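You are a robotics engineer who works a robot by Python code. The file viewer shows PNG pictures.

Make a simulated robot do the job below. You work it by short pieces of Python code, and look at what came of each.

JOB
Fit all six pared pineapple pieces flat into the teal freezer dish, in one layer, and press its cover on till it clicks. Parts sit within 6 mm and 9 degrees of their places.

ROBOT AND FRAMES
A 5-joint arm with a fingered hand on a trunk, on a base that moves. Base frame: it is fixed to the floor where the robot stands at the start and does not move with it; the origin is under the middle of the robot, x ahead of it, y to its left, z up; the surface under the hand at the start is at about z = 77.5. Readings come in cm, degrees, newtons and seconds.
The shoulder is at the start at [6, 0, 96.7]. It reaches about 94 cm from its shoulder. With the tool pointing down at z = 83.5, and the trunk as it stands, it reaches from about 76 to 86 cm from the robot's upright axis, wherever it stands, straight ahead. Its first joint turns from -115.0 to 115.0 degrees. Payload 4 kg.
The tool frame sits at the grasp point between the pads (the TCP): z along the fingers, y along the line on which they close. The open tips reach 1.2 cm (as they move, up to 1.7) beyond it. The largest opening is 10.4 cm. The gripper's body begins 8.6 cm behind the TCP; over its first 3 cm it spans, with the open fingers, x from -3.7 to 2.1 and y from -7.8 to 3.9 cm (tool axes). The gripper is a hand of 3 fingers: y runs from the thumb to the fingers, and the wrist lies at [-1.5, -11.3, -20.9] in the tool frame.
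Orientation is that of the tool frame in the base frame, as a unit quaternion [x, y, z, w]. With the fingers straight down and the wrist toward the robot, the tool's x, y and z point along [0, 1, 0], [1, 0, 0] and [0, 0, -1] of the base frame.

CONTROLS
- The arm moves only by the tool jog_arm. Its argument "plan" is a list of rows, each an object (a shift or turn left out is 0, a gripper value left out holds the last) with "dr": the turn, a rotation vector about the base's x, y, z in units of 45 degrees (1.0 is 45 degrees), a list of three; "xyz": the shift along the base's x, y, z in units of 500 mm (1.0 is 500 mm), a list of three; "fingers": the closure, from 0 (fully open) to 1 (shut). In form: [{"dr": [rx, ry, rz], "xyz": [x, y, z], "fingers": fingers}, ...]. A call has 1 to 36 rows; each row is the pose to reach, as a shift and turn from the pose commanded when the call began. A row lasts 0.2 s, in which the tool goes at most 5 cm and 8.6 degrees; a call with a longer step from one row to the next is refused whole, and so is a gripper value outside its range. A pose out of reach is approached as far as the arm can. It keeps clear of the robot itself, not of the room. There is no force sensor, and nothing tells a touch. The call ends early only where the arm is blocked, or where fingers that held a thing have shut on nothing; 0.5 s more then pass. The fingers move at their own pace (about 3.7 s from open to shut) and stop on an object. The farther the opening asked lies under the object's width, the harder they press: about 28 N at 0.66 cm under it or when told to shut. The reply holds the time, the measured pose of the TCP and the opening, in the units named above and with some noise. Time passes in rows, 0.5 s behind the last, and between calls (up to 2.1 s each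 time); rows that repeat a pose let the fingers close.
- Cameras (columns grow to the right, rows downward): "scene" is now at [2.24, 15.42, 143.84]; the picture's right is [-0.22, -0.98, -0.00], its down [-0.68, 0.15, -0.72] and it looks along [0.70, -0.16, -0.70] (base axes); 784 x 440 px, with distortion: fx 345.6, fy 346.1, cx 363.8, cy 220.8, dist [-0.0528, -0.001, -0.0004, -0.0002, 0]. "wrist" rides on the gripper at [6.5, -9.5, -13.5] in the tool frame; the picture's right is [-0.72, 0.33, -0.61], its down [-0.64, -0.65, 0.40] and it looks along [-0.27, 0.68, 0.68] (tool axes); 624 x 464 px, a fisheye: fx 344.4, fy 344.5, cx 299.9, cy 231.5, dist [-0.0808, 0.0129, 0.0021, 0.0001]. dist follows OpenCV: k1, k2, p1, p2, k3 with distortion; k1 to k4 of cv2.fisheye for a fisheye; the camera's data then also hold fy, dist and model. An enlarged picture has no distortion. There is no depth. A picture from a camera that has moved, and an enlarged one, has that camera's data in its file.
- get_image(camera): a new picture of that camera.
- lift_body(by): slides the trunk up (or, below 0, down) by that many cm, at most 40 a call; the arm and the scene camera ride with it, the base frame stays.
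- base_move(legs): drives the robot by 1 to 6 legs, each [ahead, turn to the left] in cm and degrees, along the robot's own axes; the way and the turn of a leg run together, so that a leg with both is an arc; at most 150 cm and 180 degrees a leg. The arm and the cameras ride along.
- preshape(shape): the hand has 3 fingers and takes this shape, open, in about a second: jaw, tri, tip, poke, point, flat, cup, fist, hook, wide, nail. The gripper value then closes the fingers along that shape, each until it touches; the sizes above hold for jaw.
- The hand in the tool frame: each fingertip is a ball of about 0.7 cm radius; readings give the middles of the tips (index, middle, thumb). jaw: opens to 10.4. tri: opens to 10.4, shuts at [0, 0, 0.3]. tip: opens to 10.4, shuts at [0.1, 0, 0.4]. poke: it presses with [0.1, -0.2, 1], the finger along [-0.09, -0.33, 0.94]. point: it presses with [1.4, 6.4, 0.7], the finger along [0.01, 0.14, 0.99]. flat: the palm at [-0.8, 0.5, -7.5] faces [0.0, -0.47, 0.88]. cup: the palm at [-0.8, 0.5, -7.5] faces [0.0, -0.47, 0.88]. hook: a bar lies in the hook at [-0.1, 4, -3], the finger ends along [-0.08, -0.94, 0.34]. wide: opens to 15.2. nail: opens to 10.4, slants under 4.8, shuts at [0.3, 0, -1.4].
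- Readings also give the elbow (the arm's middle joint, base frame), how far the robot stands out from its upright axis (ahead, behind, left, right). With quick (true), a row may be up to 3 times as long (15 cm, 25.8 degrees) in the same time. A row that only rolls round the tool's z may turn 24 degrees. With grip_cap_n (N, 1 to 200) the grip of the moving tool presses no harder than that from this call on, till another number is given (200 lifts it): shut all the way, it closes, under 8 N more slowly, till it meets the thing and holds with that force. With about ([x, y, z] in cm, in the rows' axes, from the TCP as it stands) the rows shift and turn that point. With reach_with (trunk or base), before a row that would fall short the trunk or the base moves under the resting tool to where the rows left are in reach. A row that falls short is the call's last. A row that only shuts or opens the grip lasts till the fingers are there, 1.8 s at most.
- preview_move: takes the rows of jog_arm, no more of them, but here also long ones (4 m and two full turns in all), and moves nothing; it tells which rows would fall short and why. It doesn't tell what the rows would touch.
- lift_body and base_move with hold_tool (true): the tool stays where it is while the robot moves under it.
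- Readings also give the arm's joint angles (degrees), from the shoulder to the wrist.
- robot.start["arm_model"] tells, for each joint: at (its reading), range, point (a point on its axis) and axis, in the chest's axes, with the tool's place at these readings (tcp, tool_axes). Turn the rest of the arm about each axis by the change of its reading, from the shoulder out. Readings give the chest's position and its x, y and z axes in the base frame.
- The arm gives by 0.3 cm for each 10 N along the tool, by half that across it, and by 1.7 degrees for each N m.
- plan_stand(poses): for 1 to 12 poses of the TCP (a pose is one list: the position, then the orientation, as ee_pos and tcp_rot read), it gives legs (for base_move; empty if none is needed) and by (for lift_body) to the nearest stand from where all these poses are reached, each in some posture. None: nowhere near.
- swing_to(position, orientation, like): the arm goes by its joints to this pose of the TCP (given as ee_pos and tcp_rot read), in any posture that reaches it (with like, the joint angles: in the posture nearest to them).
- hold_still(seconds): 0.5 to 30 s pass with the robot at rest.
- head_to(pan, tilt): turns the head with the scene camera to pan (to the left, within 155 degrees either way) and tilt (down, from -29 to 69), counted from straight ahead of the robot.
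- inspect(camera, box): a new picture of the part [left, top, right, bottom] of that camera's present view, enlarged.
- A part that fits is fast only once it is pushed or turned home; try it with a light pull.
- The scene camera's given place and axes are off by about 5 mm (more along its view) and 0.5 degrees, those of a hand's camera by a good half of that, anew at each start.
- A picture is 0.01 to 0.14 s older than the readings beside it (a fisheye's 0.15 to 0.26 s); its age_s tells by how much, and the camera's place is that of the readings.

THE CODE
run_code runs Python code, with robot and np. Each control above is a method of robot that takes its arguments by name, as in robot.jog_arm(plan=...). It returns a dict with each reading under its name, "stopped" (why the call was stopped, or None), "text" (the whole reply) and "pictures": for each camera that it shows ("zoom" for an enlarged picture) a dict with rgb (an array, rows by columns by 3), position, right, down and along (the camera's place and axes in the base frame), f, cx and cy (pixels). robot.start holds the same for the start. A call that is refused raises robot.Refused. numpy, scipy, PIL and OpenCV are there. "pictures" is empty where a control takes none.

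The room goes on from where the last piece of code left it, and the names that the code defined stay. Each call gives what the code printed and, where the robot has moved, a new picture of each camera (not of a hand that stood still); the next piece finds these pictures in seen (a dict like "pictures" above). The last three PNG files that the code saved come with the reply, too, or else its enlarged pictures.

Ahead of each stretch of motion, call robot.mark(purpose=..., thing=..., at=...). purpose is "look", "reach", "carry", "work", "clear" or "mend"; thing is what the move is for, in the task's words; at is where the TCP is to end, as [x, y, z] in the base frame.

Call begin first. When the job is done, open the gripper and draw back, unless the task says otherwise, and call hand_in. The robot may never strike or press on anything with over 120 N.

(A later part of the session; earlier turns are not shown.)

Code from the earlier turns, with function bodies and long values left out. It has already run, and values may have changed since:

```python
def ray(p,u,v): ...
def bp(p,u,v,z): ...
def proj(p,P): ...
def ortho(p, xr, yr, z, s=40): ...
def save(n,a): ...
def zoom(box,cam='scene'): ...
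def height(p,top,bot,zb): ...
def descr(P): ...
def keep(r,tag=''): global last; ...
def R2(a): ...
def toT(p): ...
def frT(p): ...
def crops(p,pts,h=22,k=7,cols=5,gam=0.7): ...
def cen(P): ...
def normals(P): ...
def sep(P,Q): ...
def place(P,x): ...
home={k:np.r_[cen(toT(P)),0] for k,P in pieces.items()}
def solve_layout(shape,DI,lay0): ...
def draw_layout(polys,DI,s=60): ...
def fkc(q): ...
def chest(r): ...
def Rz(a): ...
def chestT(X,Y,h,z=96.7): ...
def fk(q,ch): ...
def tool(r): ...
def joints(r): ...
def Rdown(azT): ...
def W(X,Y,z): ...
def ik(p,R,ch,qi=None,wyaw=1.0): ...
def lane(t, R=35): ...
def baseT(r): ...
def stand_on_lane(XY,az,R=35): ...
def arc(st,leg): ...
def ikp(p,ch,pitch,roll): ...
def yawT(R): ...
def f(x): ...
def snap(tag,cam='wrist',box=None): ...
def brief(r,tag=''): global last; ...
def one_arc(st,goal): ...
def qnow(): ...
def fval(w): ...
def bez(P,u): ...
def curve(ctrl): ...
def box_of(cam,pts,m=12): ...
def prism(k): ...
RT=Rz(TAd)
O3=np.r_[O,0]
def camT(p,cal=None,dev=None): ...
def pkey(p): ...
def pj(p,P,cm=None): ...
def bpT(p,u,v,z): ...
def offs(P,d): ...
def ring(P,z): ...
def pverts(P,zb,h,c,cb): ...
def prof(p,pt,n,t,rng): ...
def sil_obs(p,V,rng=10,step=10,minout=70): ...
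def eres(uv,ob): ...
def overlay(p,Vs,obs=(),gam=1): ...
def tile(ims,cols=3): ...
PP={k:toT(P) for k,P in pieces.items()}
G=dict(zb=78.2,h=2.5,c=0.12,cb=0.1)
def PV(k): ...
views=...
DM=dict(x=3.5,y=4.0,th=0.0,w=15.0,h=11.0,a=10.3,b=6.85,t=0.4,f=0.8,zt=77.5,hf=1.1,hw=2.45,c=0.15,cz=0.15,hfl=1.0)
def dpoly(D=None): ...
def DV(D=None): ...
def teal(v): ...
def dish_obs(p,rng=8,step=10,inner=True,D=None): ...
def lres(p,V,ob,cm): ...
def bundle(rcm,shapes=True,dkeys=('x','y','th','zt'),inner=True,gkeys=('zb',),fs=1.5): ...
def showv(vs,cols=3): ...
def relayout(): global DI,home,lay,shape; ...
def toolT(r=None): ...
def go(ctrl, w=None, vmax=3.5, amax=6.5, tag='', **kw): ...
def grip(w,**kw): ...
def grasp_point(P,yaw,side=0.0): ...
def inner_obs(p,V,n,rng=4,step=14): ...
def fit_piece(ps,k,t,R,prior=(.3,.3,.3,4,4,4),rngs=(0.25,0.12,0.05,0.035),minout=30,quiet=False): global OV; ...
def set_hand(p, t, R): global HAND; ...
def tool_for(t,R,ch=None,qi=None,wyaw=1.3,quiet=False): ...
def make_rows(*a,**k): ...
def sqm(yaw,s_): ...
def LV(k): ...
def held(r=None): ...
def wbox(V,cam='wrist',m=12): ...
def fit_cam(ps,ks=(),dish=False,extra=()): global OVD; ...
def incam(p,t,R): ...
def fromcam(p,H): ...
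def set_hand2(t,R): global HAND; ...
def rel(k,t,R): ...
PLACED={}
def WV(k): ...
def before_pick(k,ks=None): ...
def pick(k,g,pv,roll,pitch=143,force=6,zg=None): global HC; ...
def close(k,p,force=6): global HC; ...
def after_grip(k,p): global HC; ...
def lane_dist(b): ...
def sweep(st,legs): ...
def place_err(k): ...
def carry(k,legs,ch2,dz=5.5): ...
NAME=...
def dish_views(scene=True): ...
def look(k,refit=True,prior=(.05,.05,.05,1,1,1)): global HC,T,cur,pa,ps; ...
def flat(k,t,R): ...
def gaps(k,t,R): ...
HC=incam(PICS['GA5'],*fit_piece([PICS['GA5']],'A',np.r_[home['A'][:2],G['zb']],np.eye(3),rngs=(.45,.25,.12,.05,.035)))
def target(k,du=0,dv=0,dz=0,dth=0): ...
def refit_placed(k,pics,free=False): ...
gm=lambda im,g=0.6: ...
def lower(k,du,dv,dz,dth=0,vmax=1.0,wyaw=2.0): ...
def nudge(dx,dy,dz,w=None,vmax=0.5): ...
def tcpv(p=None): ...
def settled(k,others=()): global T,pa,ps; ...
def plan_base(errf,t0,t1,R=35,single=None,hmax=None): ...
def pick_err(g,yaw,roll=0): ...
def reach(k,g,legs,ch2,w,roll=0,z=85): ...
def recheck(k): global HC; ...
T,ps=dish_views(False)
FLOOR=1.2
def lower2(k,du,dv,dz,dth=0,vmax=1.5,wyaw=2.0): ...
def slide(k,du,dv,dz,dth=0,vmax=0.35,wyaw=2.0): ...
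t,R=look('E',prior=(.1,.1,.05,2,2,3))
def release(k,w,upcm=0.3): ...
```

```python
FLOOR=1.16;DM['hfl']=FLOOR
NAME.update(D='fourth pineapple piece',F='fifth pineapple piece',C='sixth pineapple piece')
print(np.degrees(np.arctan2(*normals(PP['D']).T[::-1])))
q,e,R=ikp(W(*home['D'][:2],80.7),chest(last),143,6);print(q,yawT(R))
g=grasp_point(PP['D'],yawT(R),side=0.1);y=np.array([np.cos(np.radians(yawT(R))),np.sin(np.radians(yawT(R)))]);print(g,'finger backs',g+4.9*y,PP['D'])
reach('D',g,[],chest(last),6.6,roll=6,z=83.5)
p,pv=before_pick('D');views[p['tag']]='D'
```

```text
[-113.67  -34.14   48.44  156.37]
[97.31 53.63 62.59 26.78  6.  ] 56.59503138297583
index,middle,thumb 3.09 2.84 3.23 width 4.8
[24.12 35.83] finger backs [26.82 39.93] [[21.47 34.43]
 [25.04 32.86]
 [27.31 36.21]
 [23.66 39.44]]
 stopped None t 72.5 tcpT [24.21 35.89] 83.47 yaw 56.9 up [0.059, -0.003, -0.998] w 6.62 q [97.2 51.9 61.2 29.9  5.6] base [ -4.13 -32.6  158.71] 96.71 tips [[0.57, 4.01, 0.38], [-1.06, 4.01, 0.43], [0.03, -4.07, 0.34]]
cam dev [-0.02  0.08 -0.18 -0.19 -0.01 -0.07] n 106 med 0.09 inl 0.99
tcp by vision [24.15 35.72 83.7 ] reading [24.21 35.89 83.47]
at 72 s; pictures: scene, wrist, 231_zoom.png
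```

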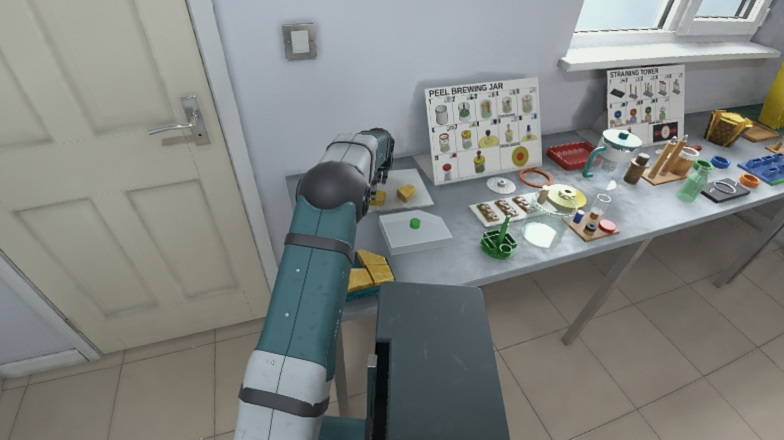

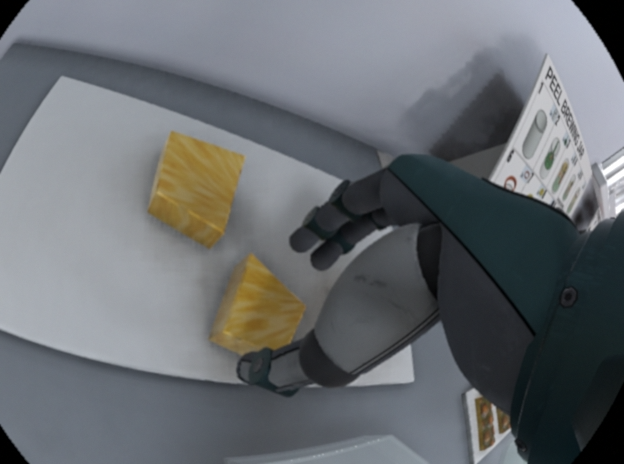

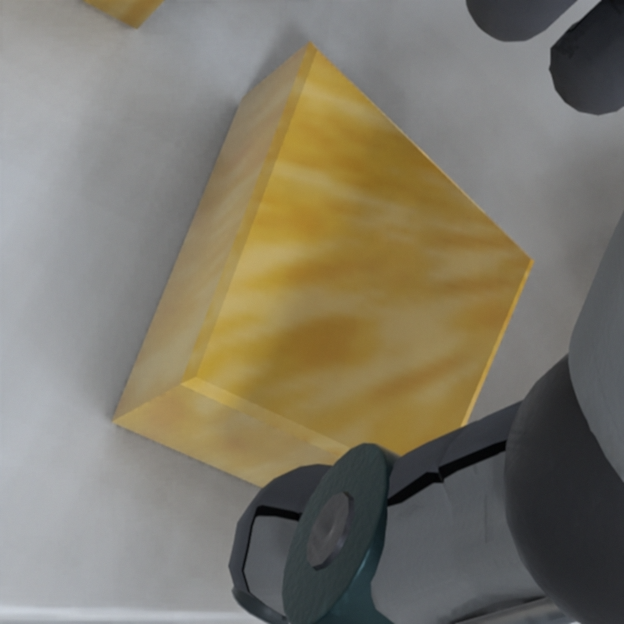

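```python
def pick(k,g,pv,roll,pitch=143,force=6,depth=0.22,win=(0.03,0.45)):
    top=G['zb']+G['h'];zg=top-depth
    pm=RT.T@(fk(qnow(),chest(last))[0]-O3);e=np.r_[g,zg]+0.75*(pm-pv)
    go([[e[0],e[1],e[2]+1.5,pitch,roll],[*e,pitch,roll]],vmax=1.5)
    p,pv=before_pick(k);views[p['tag']]=k;err=pv-np.r_[g,zg];print('err',err,'depth',top-pv[2])
    if not(win[0]<top-pv[2]<win[1] and np.linalg.norm(err[:2])<0.4): print('NOT CLOSED');return p
    close(k,p,force)
snap('wC6',box=[135,120,260,260]);views['wC6']='C'
if pick('D',g,pv,6) is None:
    legs,ch2=plan_base(place_err('D'),-15,0,R=36.5);tool_for(*target('D',dz=0.3),ch=ch2);tool_for(*target('D',dz=5.5),ch=ch2)
```

```text
stopped None t 73.6 tcpT [24.14 36.  ] 80.52 yaw 56.4 up [0.065, -0.004, -0.998] w 6.62 q [97.1 54.1 62.1 26.8  6.3] base [ -4.13 -32.6  158.71] 96.71 tips [[0.57, 4.01, 0.38], [-1.06, 4.01, 0.43], [0.03, -4.07, 0.34]]
cam dev [ 0.01 -0.05 -0.04  0.02 -0.01 -0.08] n 84 med 0.06 inl 0.99
tcp by vision [24.12 35.95 80.57] reading [24.14 36.   80.52]
err [-0.01  0.11 -0.05] depth 0.2670759401936067
grip stopped None t 75.3 tcpT [24.15 35.99] 80.53 yaw 56.4 up [0.065, -0.004, -0.998] w 4.32 q [97.1 54.1 62.2 26.8  6.3] base [ -4.13 -32.6  158.71] 96.71 tips [[0.6, 2.86, 0.39], [-1.18, 2.59, 0.36], [0.09, -3.1, 0.25]]
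D fit n 108 med 0.07 inl 0.99 d [ 0.    0.   -0.    0.08 -0.07  0.02] sd [0.   0.   0.01 0.06 0.05 0.03] pos [24.32 35.86 78.31] eul [ 0.02  0.08 -0.07]
D fit n 92 med 0.15 inl 0.96 d [ 0.07 -0.02 -0.16 -0.13  0.38  0.38] sd [0.01 0.   0.01 0.08 0.06 0.04] pos [24.38 35.83 78.16] eul [ 0.38 -0.13  0.38]
D fit n 93 med 0.07 inl 0.99 d [-0.11 -0.16  0.16  0.19 -0.16  0.28] sd [0.   0.   0.01 0.07 0.05 0.04] pos [24.21 35.71 78.48] eul [ 0.28  0.19 -0.16]
squeeze 0.9855138172561974
D fit n 92 med 0.1 inl 1.0 d [-0.02 -0.09 -0.    0.01  0.12  0.33] sd [0.   0.   0.01 0.08 0.06 0.04] pos [24.3  35.77 78.31] eul [0.33 0.01 0.12]
lane t -6.6 [  9.58 -33.5  180.  ]
1 cost 1.9 [-13.8   25.75] end [  9.41 -34.6  184.46] least way to leg 36.5 err -0.0
q [ 99.65   7.69 139.65  -4.31   6.14] rot err [-0. -0. -0.] pos err 0.0
q [ 99.65  -0.12 137.26   5.89   6.14] rot err [-0. -0. -0.] pos err 0.0
at 75 s; pictures: scene, wrist, grip24.png
```

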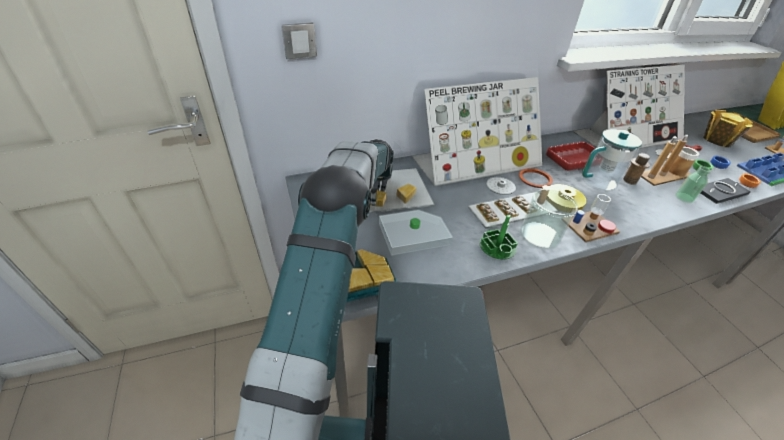

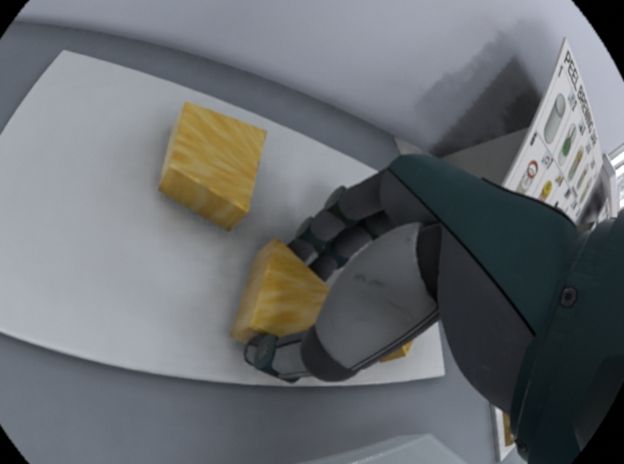

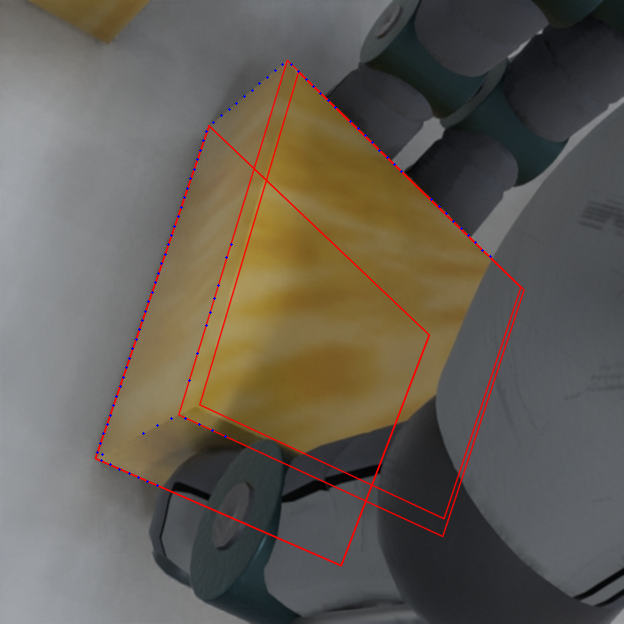

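```python
def carry(k,legs,ch2,du=0,dv=0,dz=5.5):
    c2,e,q2=tool_for(*target(k,du,dv,dz),ch=ch2);pn=fk(q2,chest(last))[0];p0=toolT()[0];g=toT(pn);cf=tool_for(*target(k,dz=1),ch=ch2,quiet=True)[0]
    robot.mark(purpose='carry',thing=NAME[k],at=W(*cf[:3]).tolist())
    r=go([[p0[0],p0[1],p0[2]+7.5,None,None],[p0[0],p0[1],p0[2]+8.5,None,None],[*g,pn[2]+1.5,c2[3],c2[4]],[*g,pn[2],c2[3],c2[4]]],vmax=3.0)
    if r['stopped'] or r['width']<2: return
    if legs: brief(robot.base_move(legs=legs),'base')
carry('D',legs,ch2,0.15,2.8)
t,R=look('D',prior=(.08,.08,.05,1,1,2));tool_for(*target('D',dz=0.4))
for k in 'BE': refit_placed(k,T[:3]+[ps])
```

```text
q [ 99.52   4.11 132.27   6.65   6.26] rot err [0.01 0.07 0.03] pos err 0.0
 stopped None t 78.5 tcpT [11.49  8.98] 86.41 yaw 54.8 up [0.06, 0.002, -0.998] w 4.26 q [ 99.5   4.1 132.4   6.1   5.7] base [ -4.13 -32.61 158.71] 96.71 tips [[0.6, 2.86, 0.39], [-1.18, 2.59, 0.36], [0.09, -3.1, 0.25]]
base stopped None t 80.5 tcpT [5.6  9.58] 86.46 yaw 80.1 up [0.061, 0.002, -0.998] w 4.26 q [ 99.6   4.1 132.4   6.2   6. ] base [  9.39 -34.71 184.28] 96.65 tips [[0.6, 2.86, 0.39], [-1.18, 2.59, 0.36], [0.09, -3.1, 0.25]]
cam dev [-0.05 -0.02 -0.15 -0.01 -0.17  0.01] n 84 med 0.11 inl 0.99
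cam dev [ 0.04 -0.03 -0.03 -0.04 -0.07  0.04] n 97 med 0.15 inl 0.96
as before: D off place [0.136, 2.656, 5.683] rot [ 0.23  0.07 -0.05]
D fit n 112 med 0.12 inl 0.98 d [ 0.04  0.06 -0.03 -0.16  0.21  0.42] sd [0.   0.   0.01 0.08 0.04 0.04] pos [ 5.76  9.51 84.33] eul [24.13  0.07  0.28]
D off place [0.165, 2.711, 5.655] rot [0.07 0.28 0.37]
D gaps {'left': 0.25, 'B': 0.1}
q [ 99.6    7.57 139.73  -4.49   6.02] rot err [0.03 0.36 0.14] pos err 0.0
B fit n 65 med 0.53 inl 0.54 d [-0.17 -0.02 -0.    0.    0.    0.04] sd [0.01 0.   0.   0.02 0.02 0.09] pos [10.21  6.97 78.68] eul [-179.42    0.      0.  ]
B off place [-0.416, 0.096, -0.0] rot [0.   0.   1.19]
B gaps {'bottom': 0.13, 'A': 0.12, 'E': 0.96}
E fit n 40 med 0.27 inl 0.78 d [ 0.09 -0.   -0.   -0.   -0.   -0.4 ] sd [0.01 0.01 0.   0.02 0.02 0.17] pos [15.06 11.58 78.68] eul [33.87 -0.   -0.  ]
E off place [-0.335, -0.146, -0.0] rot [-0.   -0.   -0.74]
E gaps {'right': 0.44, 'chamfer': 0.39, 'top': 0.21, 'B': 0.99, 'A': -0.01}
at 80 s; pictures: scene, wrist, look25.png
```

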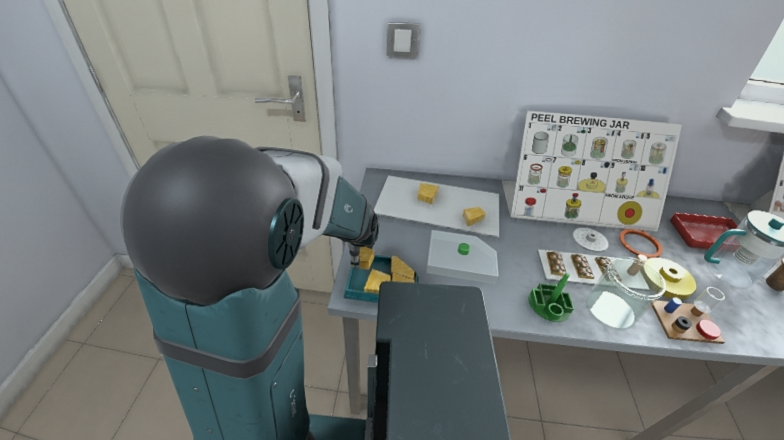

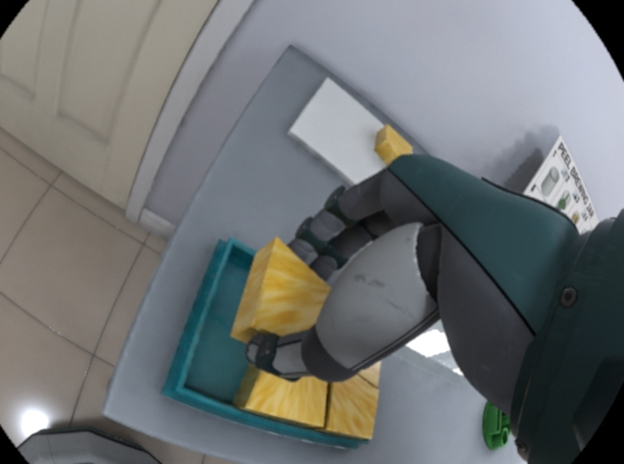

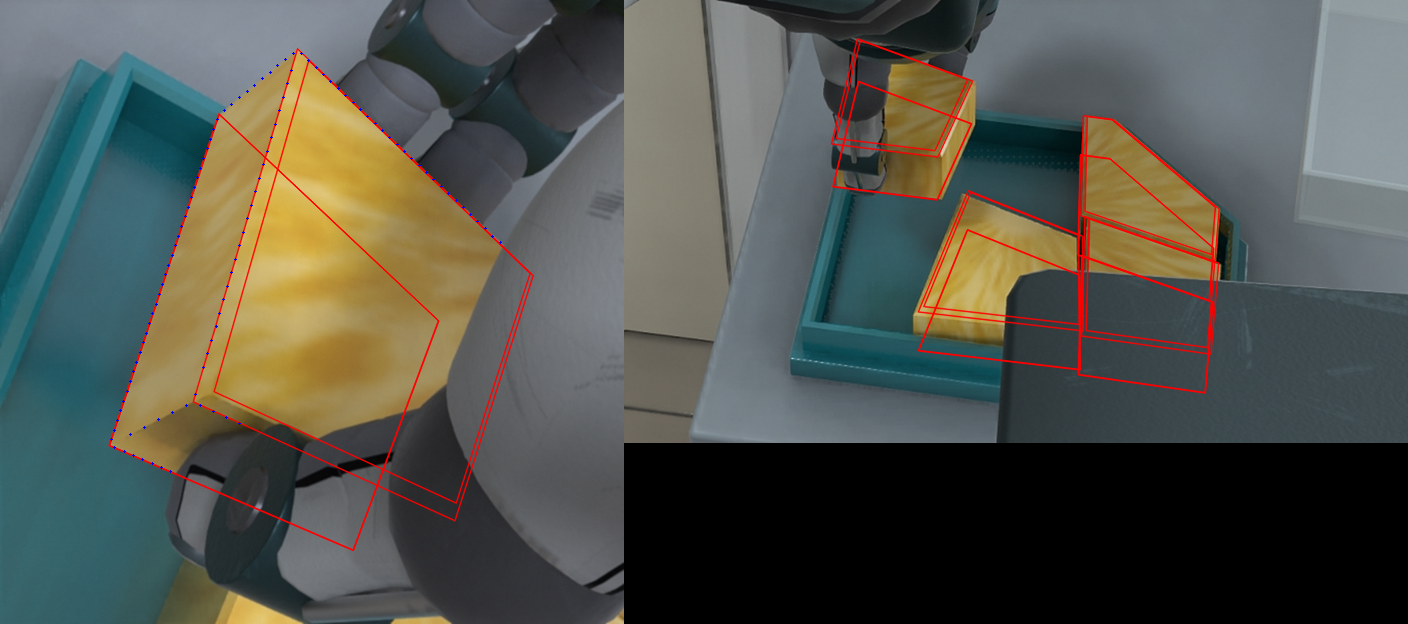

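```python
TILES=[[50,220,250,420],[150,290,324,464],[20,320,160,460],[120,150,300,330],[250,330,384,464]]
T,ps=dish_views()
for k in 'BAE': refit_placed(k,[T[0],T[1],T[4],ps])
t,R=fromcam(T[0],HC);set_hand2(t,R);rel('D',t,R)
lower2('D',0.12,3.7,0.7,vmax=1.3)
t,R=look('D')
```

```text
cam dev [-0.04 -0.02 -0.15 -0.02 -0.18  0.03] n 125 med 0.14 inl 0.97
cam dev [ 0.04 -0.03 -0.02 -0.04 -0.07  0.03] n 97 med 0.15 inl 0.96
B fit n 98 med 0.48 inl 0.57 d [ 0.01 -0.    0.    0.    0.   -0.15] sd [0.01 0.   0.   0.02 0.02 0.06] pos [10.22  6.96 78.68] eul [-179.58    0.      0.  ]
B off place [-0.406, 0.092, 0.0] rot [0.   0.   1.04]
B gaps {'bottom': 0.13, 'A': 0.11, 'E': 1.0}
A fit n 82 med 0.25 inl 0.83 d [-0.04 -0.08  0.    0.01 -0.02 -0.16] sd [0.   0.   0.   0.02 0.02 0.07] pos [15.52  6.71 78.68] eul [-78.16   0.01  -0.02]
A off place [-0.34, -0.155, 0.001] rot [ 0.01 -0.02 -0.76]
A gaps {'bottom': -0.09, 'right': 0.42, 'B': 0.06, 'E': 0.08}
E fit n 51 med 0.31 inl 0.55 d [-0.02  0.01 -0.    0.   -0.   -0.09] sd [0.01 0.01 0.   0.02 0.02 0.16] pos [15.03 11.59 78.68] eul [33.79  0.   -0.  ]
E off place [-0.358, -0.132, -0.0] rot [ 0.   -0.   -0.83]
E gaps {'right': 0.46, 'chamfer': 0.39, 'top': 0.19, 'B': 1.01, 'A': 0.08}
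D off place [0.17, 2.71, 5.655] rot [0.07 0.29 0.36]
q [ 99.34  11.92 132.86  -1.97   6.38] rot err [0.05 0.6  0.1 ] pos err 0.0
D gaps {'left': 0.21, 'B': 0.17}
 stopped None t 82.0 tcpT [ 5.56 10.7 ] 81.46 yaw 79.7 up [0.066, 0.001, -0.998] w 4.27 q [ 99.4  12.2 132.7  -2.1   6.5] base [  9.38 -34.71 184.28] 96.65 tips [[0.6, 2.86, 0.39], [-1.18, 2.59, 0.36], [0.09, -3.1, 0.25]]
cam dev [ 0.14 -0.03 -0.11 -0.27  0.06 -0.18] n 176 med 0.14 inl 0.98
cam dev [ 0.01 -0.05 -0.03 -0.05 -0.02  0.04] n 83 med 0.11 inl 0.96
as before: D off place [0.279, 3.699, 0.844] rot [-0.26  0.31  0.05]
D fit n 81 med 0.09 inl 0.95 d [-0.05  0.03 -0.02 -0.06 -0.09 -1.29] sd [0.01 0.02 0.03 0.17 0.06 0.07] pos [ 5.83 10.52 79.5 ] eul [22.51 -0.32  0.23]
D off place [0.233, 3.722, 0.823] rot [-0.32  0.23 -1.24]
D gaps {'left': 0.28, 'B': 0.05}
at 82 s; pictures: scene, wrist, look27.png
```

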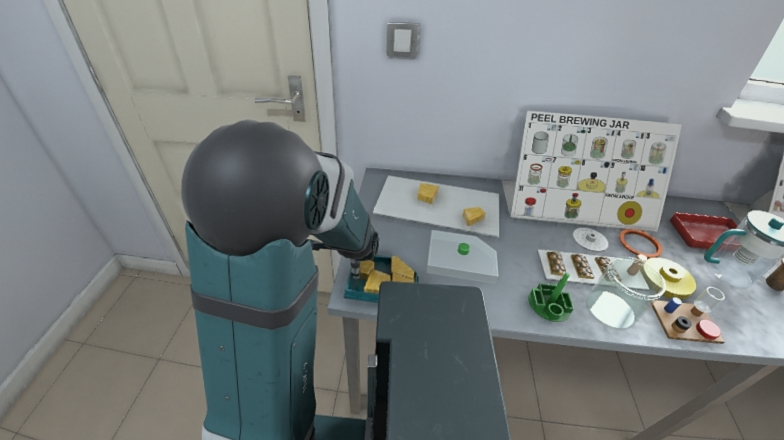

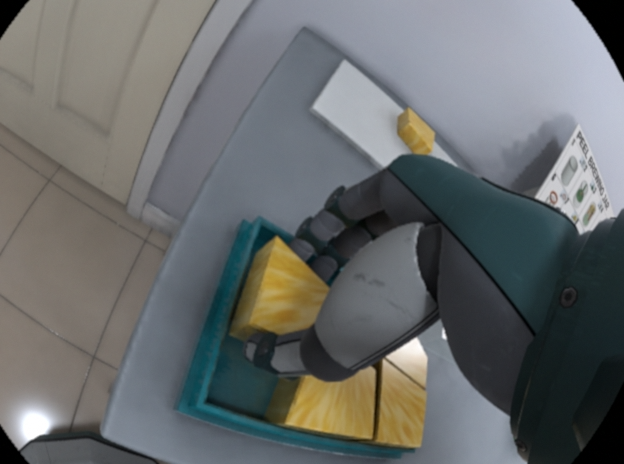

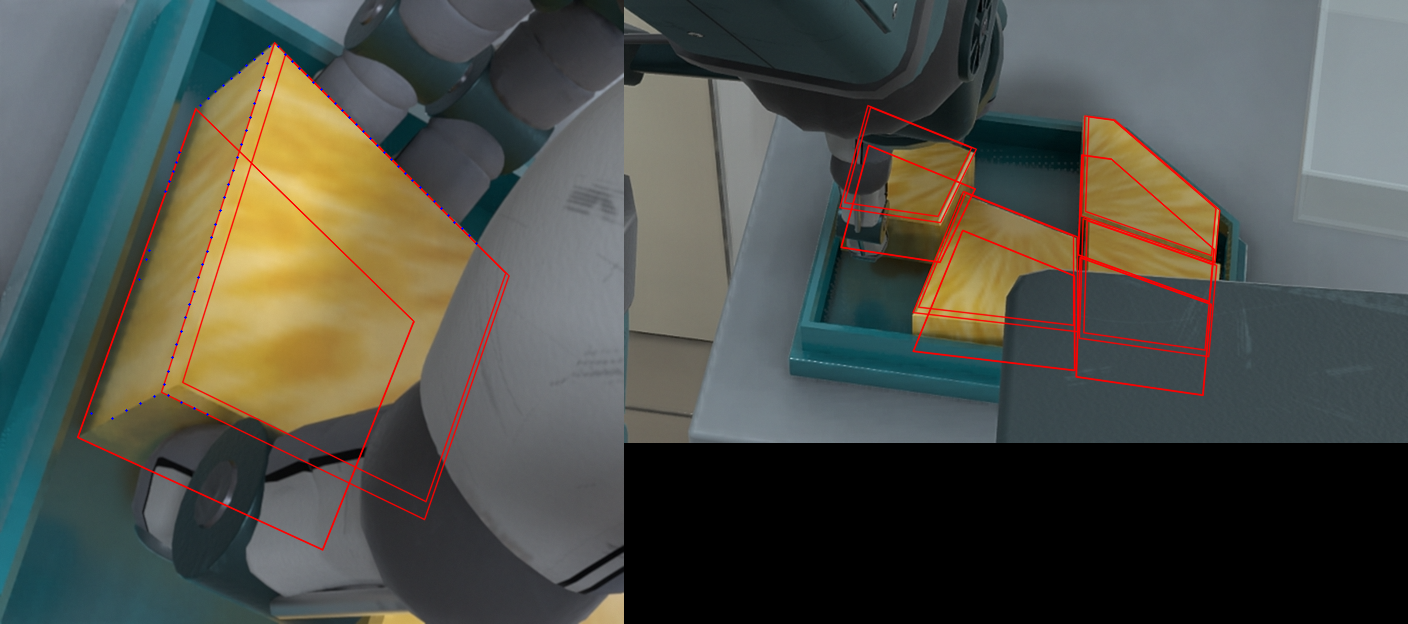

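```python
slide('D',0.13,0.05,0.55,vmax=0.7)
t,R=look('D',prior=(.15,.15,.05,2,2,4))
def refit_wide(k,pics,du,dv,dth=0): PLACED[k]=target(k,du,dv,0,dth);refit_placed(k,pics)
refit_wide('B',[T[0],T[1],T[4],ps],-0.05,-0.05);refit_wide('A',[T[4],ps],-0.12,-0.09);refit_placed('E',[T[4],ps])
```

```text
q [ 99.48   7.74 139.68  -4.97   4.87] rot err [-0.07 -0.75 -0.13] pos err 0.0
dq [ 0.13 -4.4   7.02 -2.94 -1.57]
 stopped None t 83.8 tcpT [5.4  6.98] 81.2 yaw 80.8 up [0.055, 0.008, -0.998] w 4.24 q [ 99.5   7.8 139.8  -5.2   5. ] base [  9.38 -34.72 184.28] 96.65 tips [[0.6, 2.86, 0.39], [-1.18, 2.59, 0.36], [0.09, -3.1, 0.25]]
cam dev [ 0.   -0.04  0.08 -0.21 -0.01 -0.16] n 167 med 0.08 inl 1.0
cam dev [-0.02 -0.03 -0.06 -0.04 -0.    0.06] n 58 med 0.08 inl 0.98
as before: D off place [0.195, 0.293, 0.28] rot [ 0.13 -0.67 -0.16]
D fit n 63 med 0.07 inl 0.95 d [-0.07  0.01  0.01  0.52  0.07  0.27] sd [0.02 0.03 0.05 0.32 0.1  0.13] pos [ 5.72  7.12 78.97] eul [23.86  0.65 -0.59]
D off place [0.126, 0.323, 0.293] rot [ 0.65 -0.6   0.11]
D gaps {'bottom': 0.42, 'left': 0.22, 'B': -0.41}
B fit n 31 med 0.34 inl 0.9 d [ 0.12 -0.05 -0.   -0.01 -0.    0.35] sd [0.01 0.   0.   0.02 0.02 0.14] pos [10.69  6.77 78.68] eul [179.73  -0.01  -0.  ]
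B off place [0.067, -0.096, -0.0] rot [-0.01 -0.    0.35]
B gaps {'bottom': -0.02, 'A': -0.36, 'E': 1.05}
A fit n 27 med 1.5 inl 0.33 d [0.13 0.25 0.   0.   0.   4.76] sd [0.01 0.01 0.   0.02 0.02 0.16] pos [15.87  7.02 78.68] eul [-72.65   0.     0.  ]
A off place [0.015, 0.155, 0.0] rot [0.   0.   4.76]
A gaps {'bottom': 0.08, 'right': -0.11, 'B': -0.09, 'E': -0.48}
E fit n 42 med 0.36 inl 0.76 d [ 0.04 -0.01 -0.    0.   -0.    0.39] sd [0.01 0.01 0.   0.02 0.02 0.16] pos [15.07 11.58 78.68] eul [34.18  0.   -0.  ]
E off place [-0.322, -0.145, -0.0] rot [ 0.   -0.   -0.44]
E gaps {'right': 0.42, 'chamfer': 0.4, 'top': 0.22, 'B': 1.04, 'A': -0.46}
at 84 s; pictures: scene, wrist, look28.png
```

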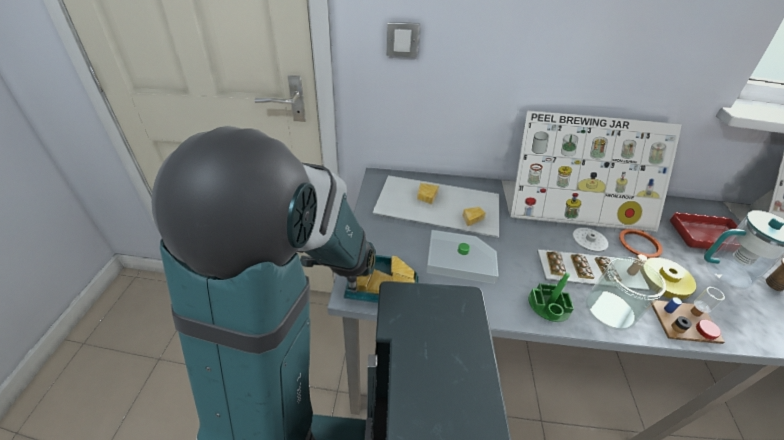

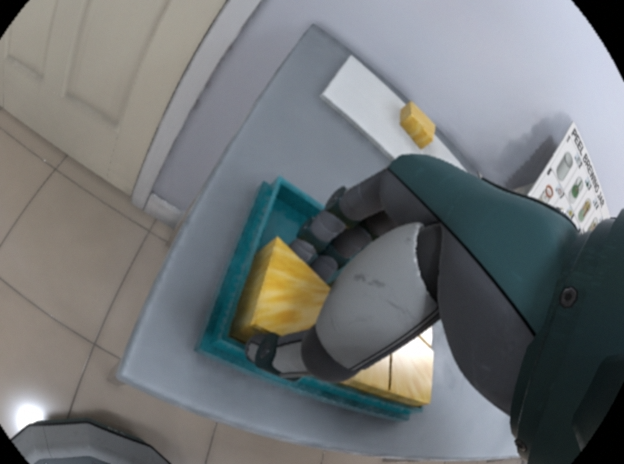

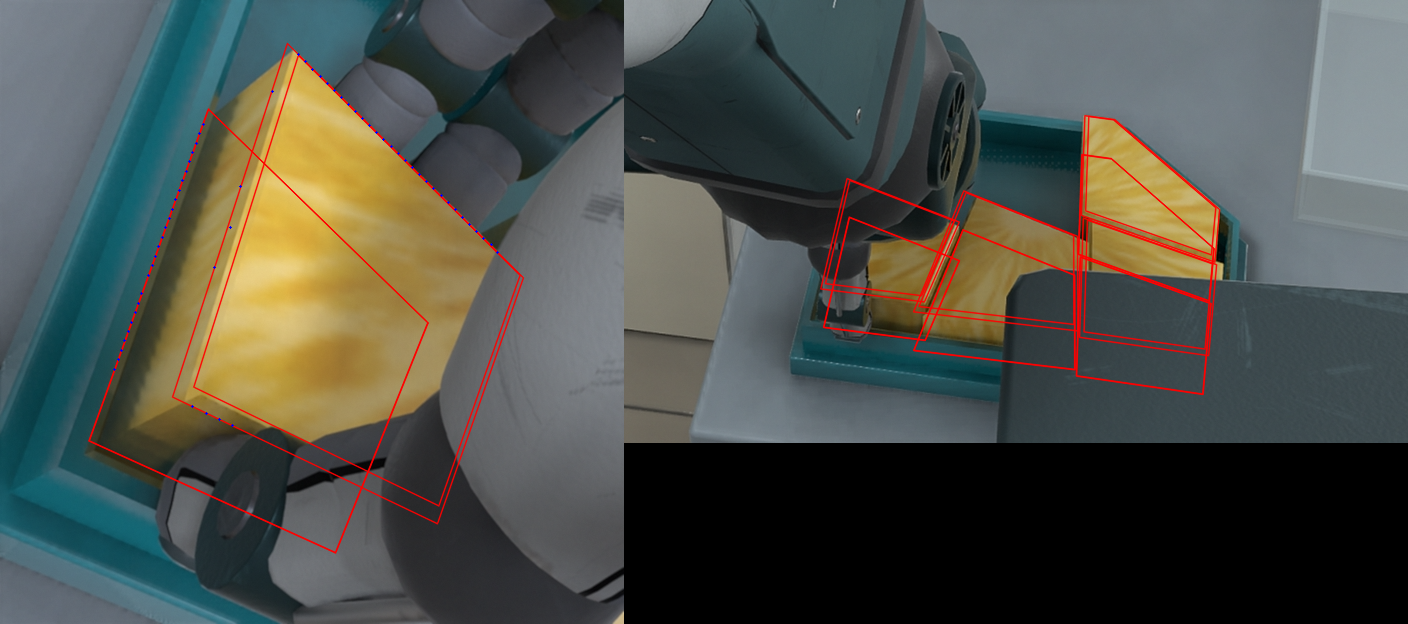

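```python
_sil=sil_obs
def sil_obs(p,V,*a,**k):
    ob=_sil(p,V,*a,**k);zw=DM['zt']+DM['hw']
    if not len(ob) or V[:,2].min()>zw or V[:,1].mean()>20: return ob
    D=dpoly();N=normals(D);keep_=[]
    for o in ob:
        low=min(V[int(o[0]),2],V[int(o[1]),2])<zw;X=bpT(p,o[2],o[3],zw)[:2]
        keep_.append(not(low and max((X-D[i])@N[i] for i in range(5))>-0.15))
    return ob[np.array(keep_)]
t,R=fit_piece([pa],'D',*target('D',0.195,0.293,0.28,-0.16),prior=(.1,.1,.05,1,1,2),rngs=(.069,.05,.035));rel('D',t,R);HC=incam(pa,t,R);set_hand2(t,R)
PLACED['A']=target('A',-0.03,-0.09)
slide('D',0.08,-0.06,0.35)
t,R=look('D')
```

```text
D fit n 69 med 0.06 inl 1.0 d [ 0.06  0.02 -0.03  0.18 -0.28  0.46] sd [0.01 0.02 0.03 0.21 0.07 0.09] pos [ 5.86  7.11 78.93] eul [24.05  0.18 -0.28]
D off place [0.261, 0.316, 0.255] rot [ 0.18 -0.28  0.3 ]
q [ 99.33   7.06 140.26  -4.69   5.62] rot err [0.01 0.07 0.01] pos err 0.0
dq [-0.14 -0.63  0.53  0.31  0.54]
 stopped None t 84.7 tcpT [5.33 6.68] 81.32 yaw 80.8 up [0.055, 0.008, -0.998] w 4.24 q [ 99.4   7.3 140.3  -5.2   5.1] base [  9.38 -34.71 184.28] 96.65 tips [[0.6, 2.86, 0.39], [-1.18, 2.59, 0.36], [0.09, -3.1, 0.25]]
cam dev [-0.09 -0.01  0.27 -0.16 -0.06 -0.03] n 182 med 0.07 inl 0.99
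cam dev [-0.02 -0.09 -0.01 -0.05  0.04  0.22] n 58 med 0.1 inl 0.98
as before: D off place [0.142, -0.058, 0.256] rot [ 0.21 -0.15  0.34]
D fit n 66 med 0.06 inl 0.98 d [ 0.03  0.02 -0.01  0.09 -0.29  0.13] sd [0.01 0.02 0.03 0.22 0.09 0.09] pos [ 5.77  6.76 78.92] eul [24.23  0.29 -0.44]
D off place [0.176, -0.034, 0.245] rot [ 0.29 -0.44  0.47]
D gaps {'bottom': 0.05, 'left': 0.25, 'B': 0.01}
at 85 s; pictures: scene, wrist, look29.png
```

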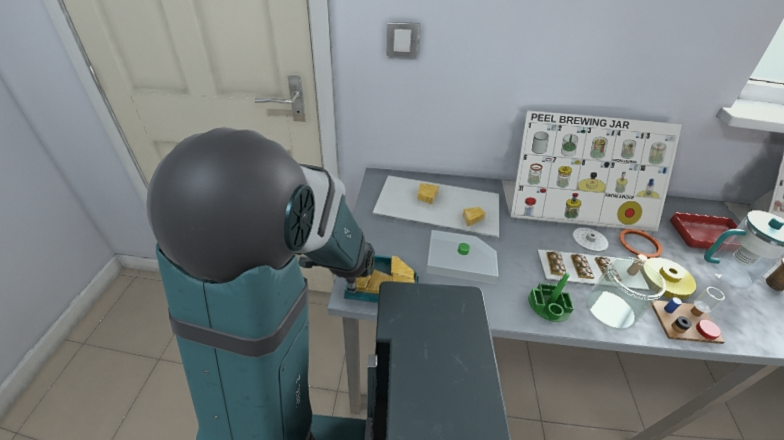

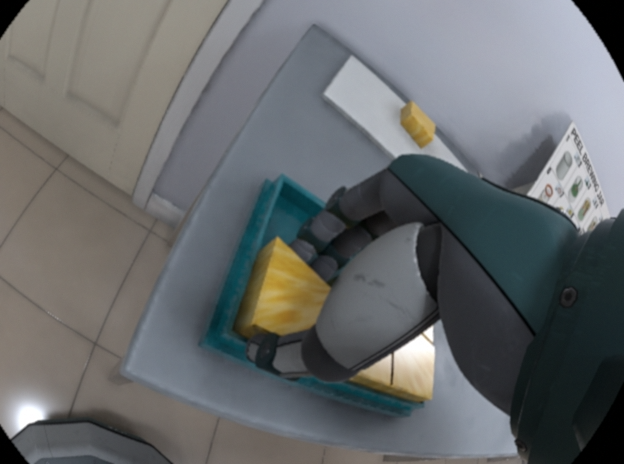

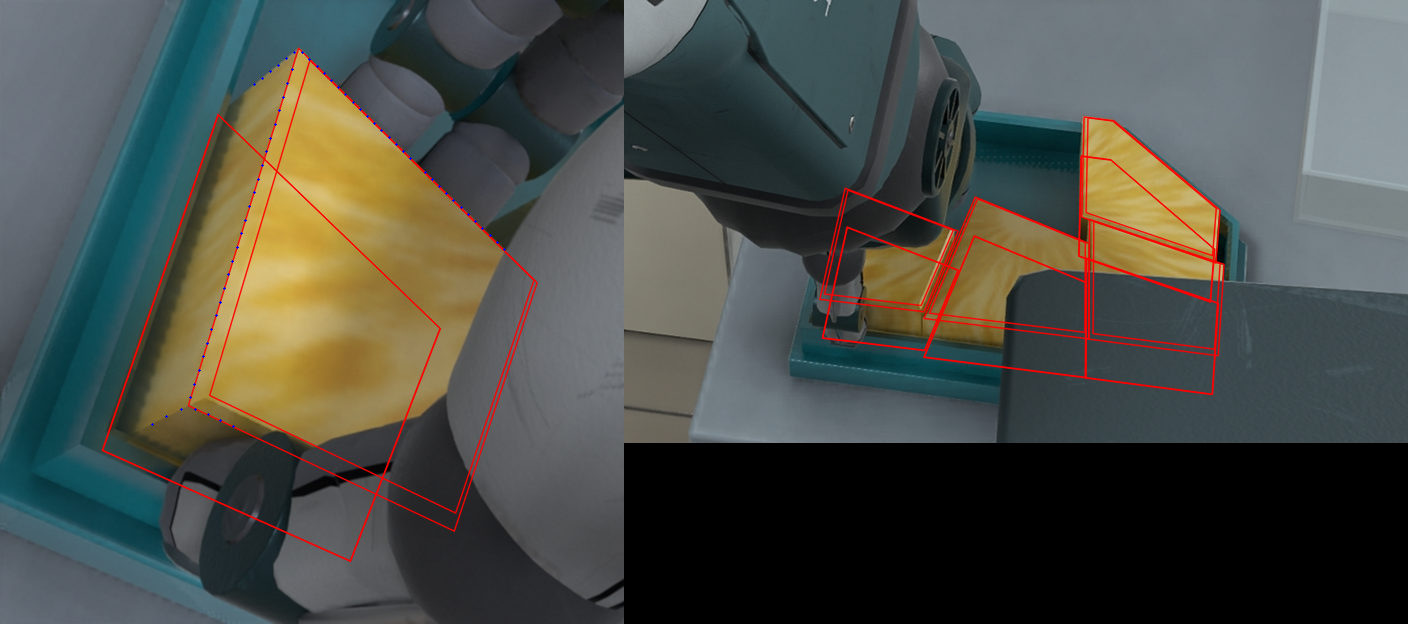

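```python
release('D',6.4,upcm=0)
settled('D')
print(np.degrees(np.arctan2(*normals(PP['F']).T[::-1])))
g=grasp_point(PP['F'],29,side=0.3);print(g,PP['F'])
legs,ch2=plan_base(pick_err(g,29),30,55)
q2=ikp(W(*g,84),ch2,143,0)[0];print(q2,toT(fk(q2,chest(last))[0]))
for b in sweep(baseT(last),legs)[1::2]: print(b,toT(fk(q2,chestT(*b))[0]))
```

```text
stopped None t 85.9 tcpT [5.3 6.6] 81.36 yaw 80.8 up [0.054, 0.006, -0.999] w 6.45 q [ 99.4   7.2 140.3  -5.1   5.1] base [  9.38 -34.72 184.28] 96.65 tips [[0.59, 3.92, 0.34], [-1.08, 3.93, 0.41], [-0.06, -3.88, 0.31]]
cam dev [-0.09 -0.09  0.23 -0.25 -0.04  0.1 ] n 134 med 0.1 inl 0.99
cam dev [-0.02 -0.08 -0.01 -0.04  0.05  0.25] n 57 med 0.1 inl 0.96
D fit n 69 med 0.06 inl 0.99 d [-0.03 -0.06 -0.06  0.04  0.16  0.51] sd [0.01 0.01 0.01 0.11 0.13 0.07] pos [ 5.56  6.73 78.62] eul [24.27  0.04  0.16]
D off place [-0.034, -0.063, -0.06] rot [0.04 0.16 0.51]
D gaps {'bottom': 0.02, 'left': 0.03, 'B': 0.21}
[ 5.33  6.7  81.28]
[ -51.13   34.21  113.45 -165.59]
index,middle,thumb 3.59 3.74 3.2 width 5.46
[33.7  36.13] [[32.04 32.06]
 [37.01 36.07]
 [35.26 38.64]
 [30.84 36.73]]
lane t 44.0 [-30.29  -7.81 107.99]
1 cost 0.11 [ 51.74 -76.82] end [-30.32  -7.82 107.46] least way to leg 35.0 err 0.0
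[78.45 55.25 53.76 33.99  0.  ] [-18.81  37.63]
[ -0.92 -34.11 168.92] [-8.93 43.13]
[-10.69 -30.79 153.55] [ 2.05 45.81]
[-19.23 -25.   138.19] [13.35 45.48]
[-25.93 -17.16 122.82] [24.16 42.18]
[-30.32  -7.82 107.46] [33.7  36.13]
at 86 s; pictures: scene, wrist, set30.png
```

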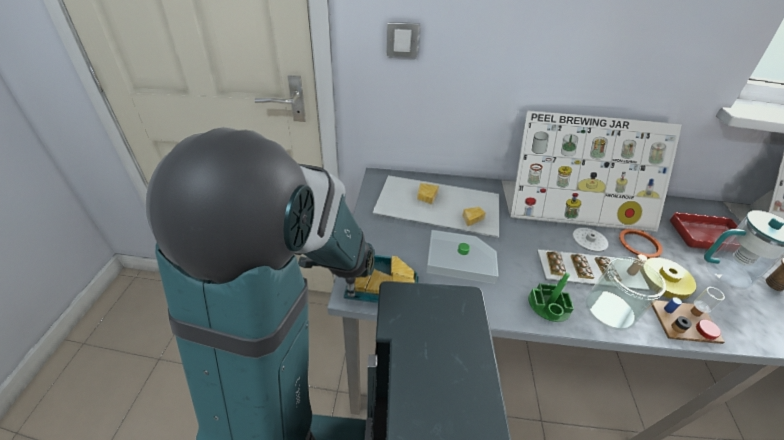

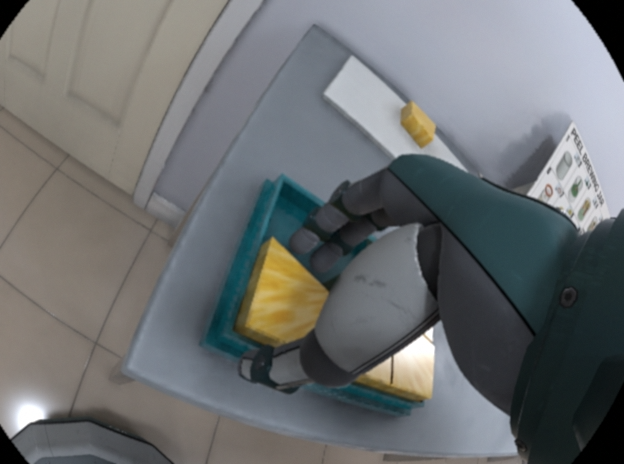

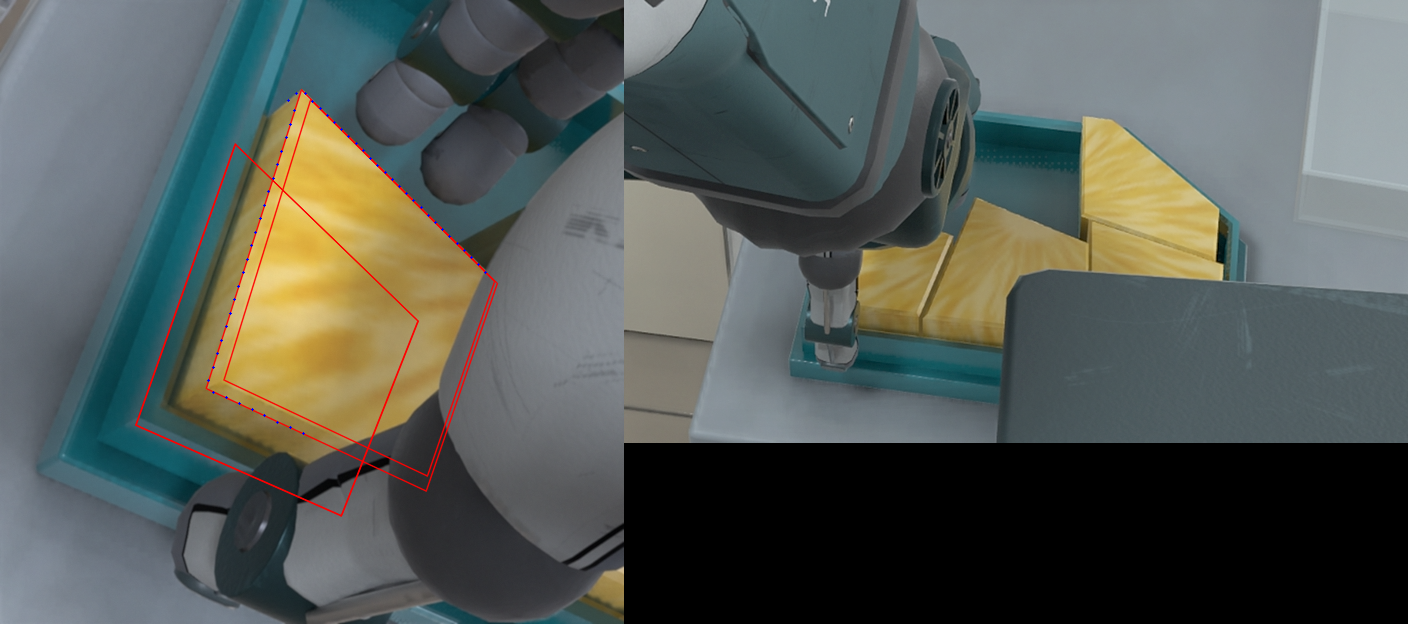

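```python
reach('F',g,legs,ch2,7.2,z=85)
p,pv=before_pick('F');views[p['tag']]='F'
psF=snap('sF','scene',wbox(np.vstack([DV(),DV()+[0,0,2]]),'scene',3))
```

```text
stopped None t 89.6 tcpT [-18.95  37.54] 84.9 yaw 105.5 up [0.006, -0.001, -1.0] w 7.29 q [78.5 54.8 53.3 35.   0.4] base [  9.38 -34.71 184.28] 96.65 tips [[0.58, 4.33, 0.41], [-1.22, 4.31, 0.34], [-0.03, -4.42, 0.37]]
base stopped None t 93.8 tcpT [33.34 36.27] 84.83 yaw 28.8 up [0.004, -0.0, -1.0] w 7.29 q [78.5 54.7 53.5 34.8  0.4] base [-30.45  -7.89 107.64] 96.71 tips [[0.58, 4.33, 0.41], [-1.22, 4.31, 0.34], [-0.03, -4.42, 0.37]]
cam dev [-0.21  0.02 -0.04  0.05  0.12 -0.17] n 85 med 0.11 inl 0.95
tcp by vision [33.23 36.32 84.86] reading [33.34 36.27 84.83]
at 94 s; pictures: scene, wrist, 306_zoom.png, 308_zoom.png
```

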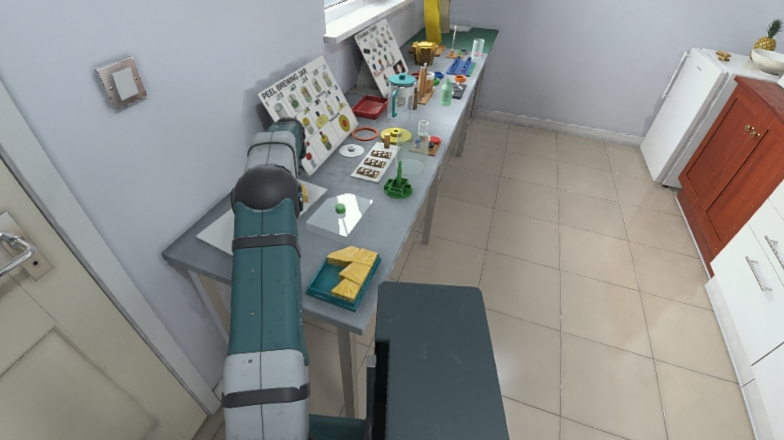

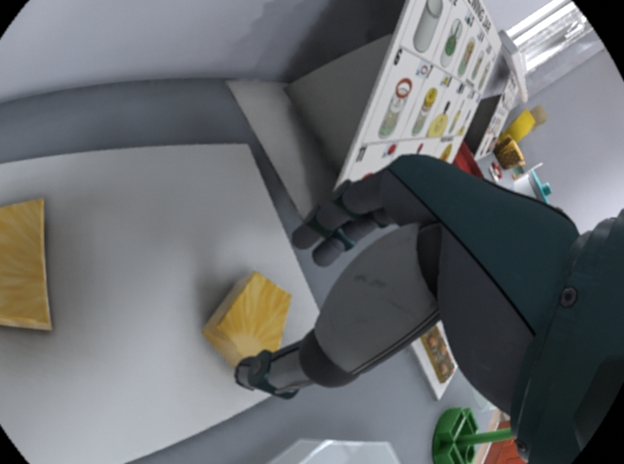

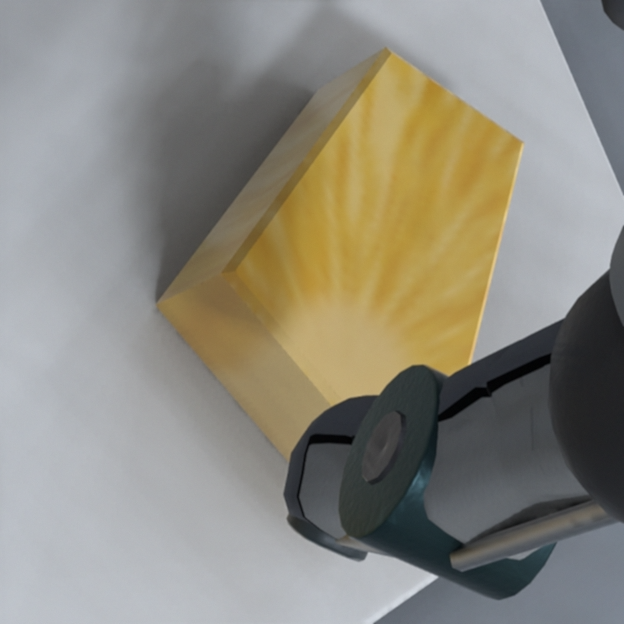

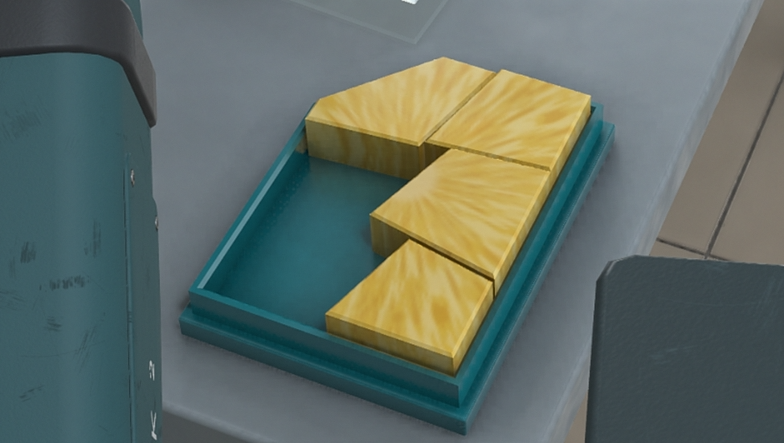

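```python
fit_cam(psF,dish=True)
for k in 'BAED': refit_placed(k,[psF])
snap('cov4','scene',[300,185,380,248])
pp_=pick('F',g,pv,0,depth=0.14,win=(0.0,0.4))
if pp_ is None:
    legs,ch2=plan_base(place_err('F'),-20,-3,R=35);tool_for(*target('F',dz=1.5),ch=ch2)
```

```text
cam dev [-0.05 -0.01  0.07 -0.02  0.08  0.15] n 145 med 0.04 inl 0.97
B fit n 21 med 0.11 inl 0.95 d [-0.08 -0.    0.    0.   -0.   -0.37] sd [0.01 0.01 0.   0.02 0.02 0.24] pos [10.61  6.77 78.68] eul [179.36   0.    -0.  ]
B off place [-0.01, -0.097, 0.0] rot [ 0.   -0.   -0.03]
B gaps {'bottom': -0.0, 'A': 0.07, 'E': 1.07, 'D': 0.12}
A fit n 24 med 0.12 inl 1.0 d [-0.08  0.   -0.    0.    0.    0.17] sd [0.01 0.01 0.   0.02 0.02 0.24] pos [15.75  6.78 78.68] eul [-77.24   0.     0.  ]
A off place [-0.107, -0.089, -0.0] rot [0.   0.   0.17]
A gaps {'bottom': -0.0, 'right': 0.2, 'B': -0.01, 'E': -0.05}
E fit n 46 med 0.16 inl 0.85 d [-0.09  0.05  0.    0.   -0.    0.06] sd [0.01 0.01 0.   0.02 0.02 0.16] pos [14.98 11.63 78.68] eul [34.24  0.   -0.  ]
E off place [-0.413, -0.093, 0.0] rot [ 0.   -0.   -0.38]
E gaps {'right': 0.51, 'chamfer': 0.42, 'top': 0.17, 'B': 1.09, 'A': -0.02}
D fit n 24 med 0.09 inl 1.0 d [-0.03 -0.04  0.    0.   -0.   -0.29] sd [0.01 0.01 0.   0.02 0.02 0.2 ] pos [ 5.53  6.7  78.68] eul [23.98  0.   -0.  ]
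D off place [-0.061, -0.1, 0.0] rot [ 0.   -0.    0.22]
D gaps {'bottom': -0.01, 'left': 0.02, 'B': 0.15}
 stopped None t 95.1 tcpT [33.86 36.03] 80.71 yaw 28.7 up [0.002, -0.0, -1.0] w 7.29 q [78.8 58.  54.2 30.8  0.2] base [-30.45  -7.89 107.63] 96.71 tips [[0.58, 4.33, 0.41], [-1.22, 4.31, 0.34], [-0.03, -4.42, 0.37]]
cam dev [ 0.01 -0.06 -0.23  0.08  0.18 -0.04] n 70 med 0.11 inl 0.99
tcp by vision [33.77 36.03 81.07] reading [33.86 36.03 80.71]
err [ 0.06 -0.1   0.37] depth -0.2346532381506563
NOT CLOSED
at 95 s; pictures: scene, wrist, 310_zoom.png, 313_zoom.png
```

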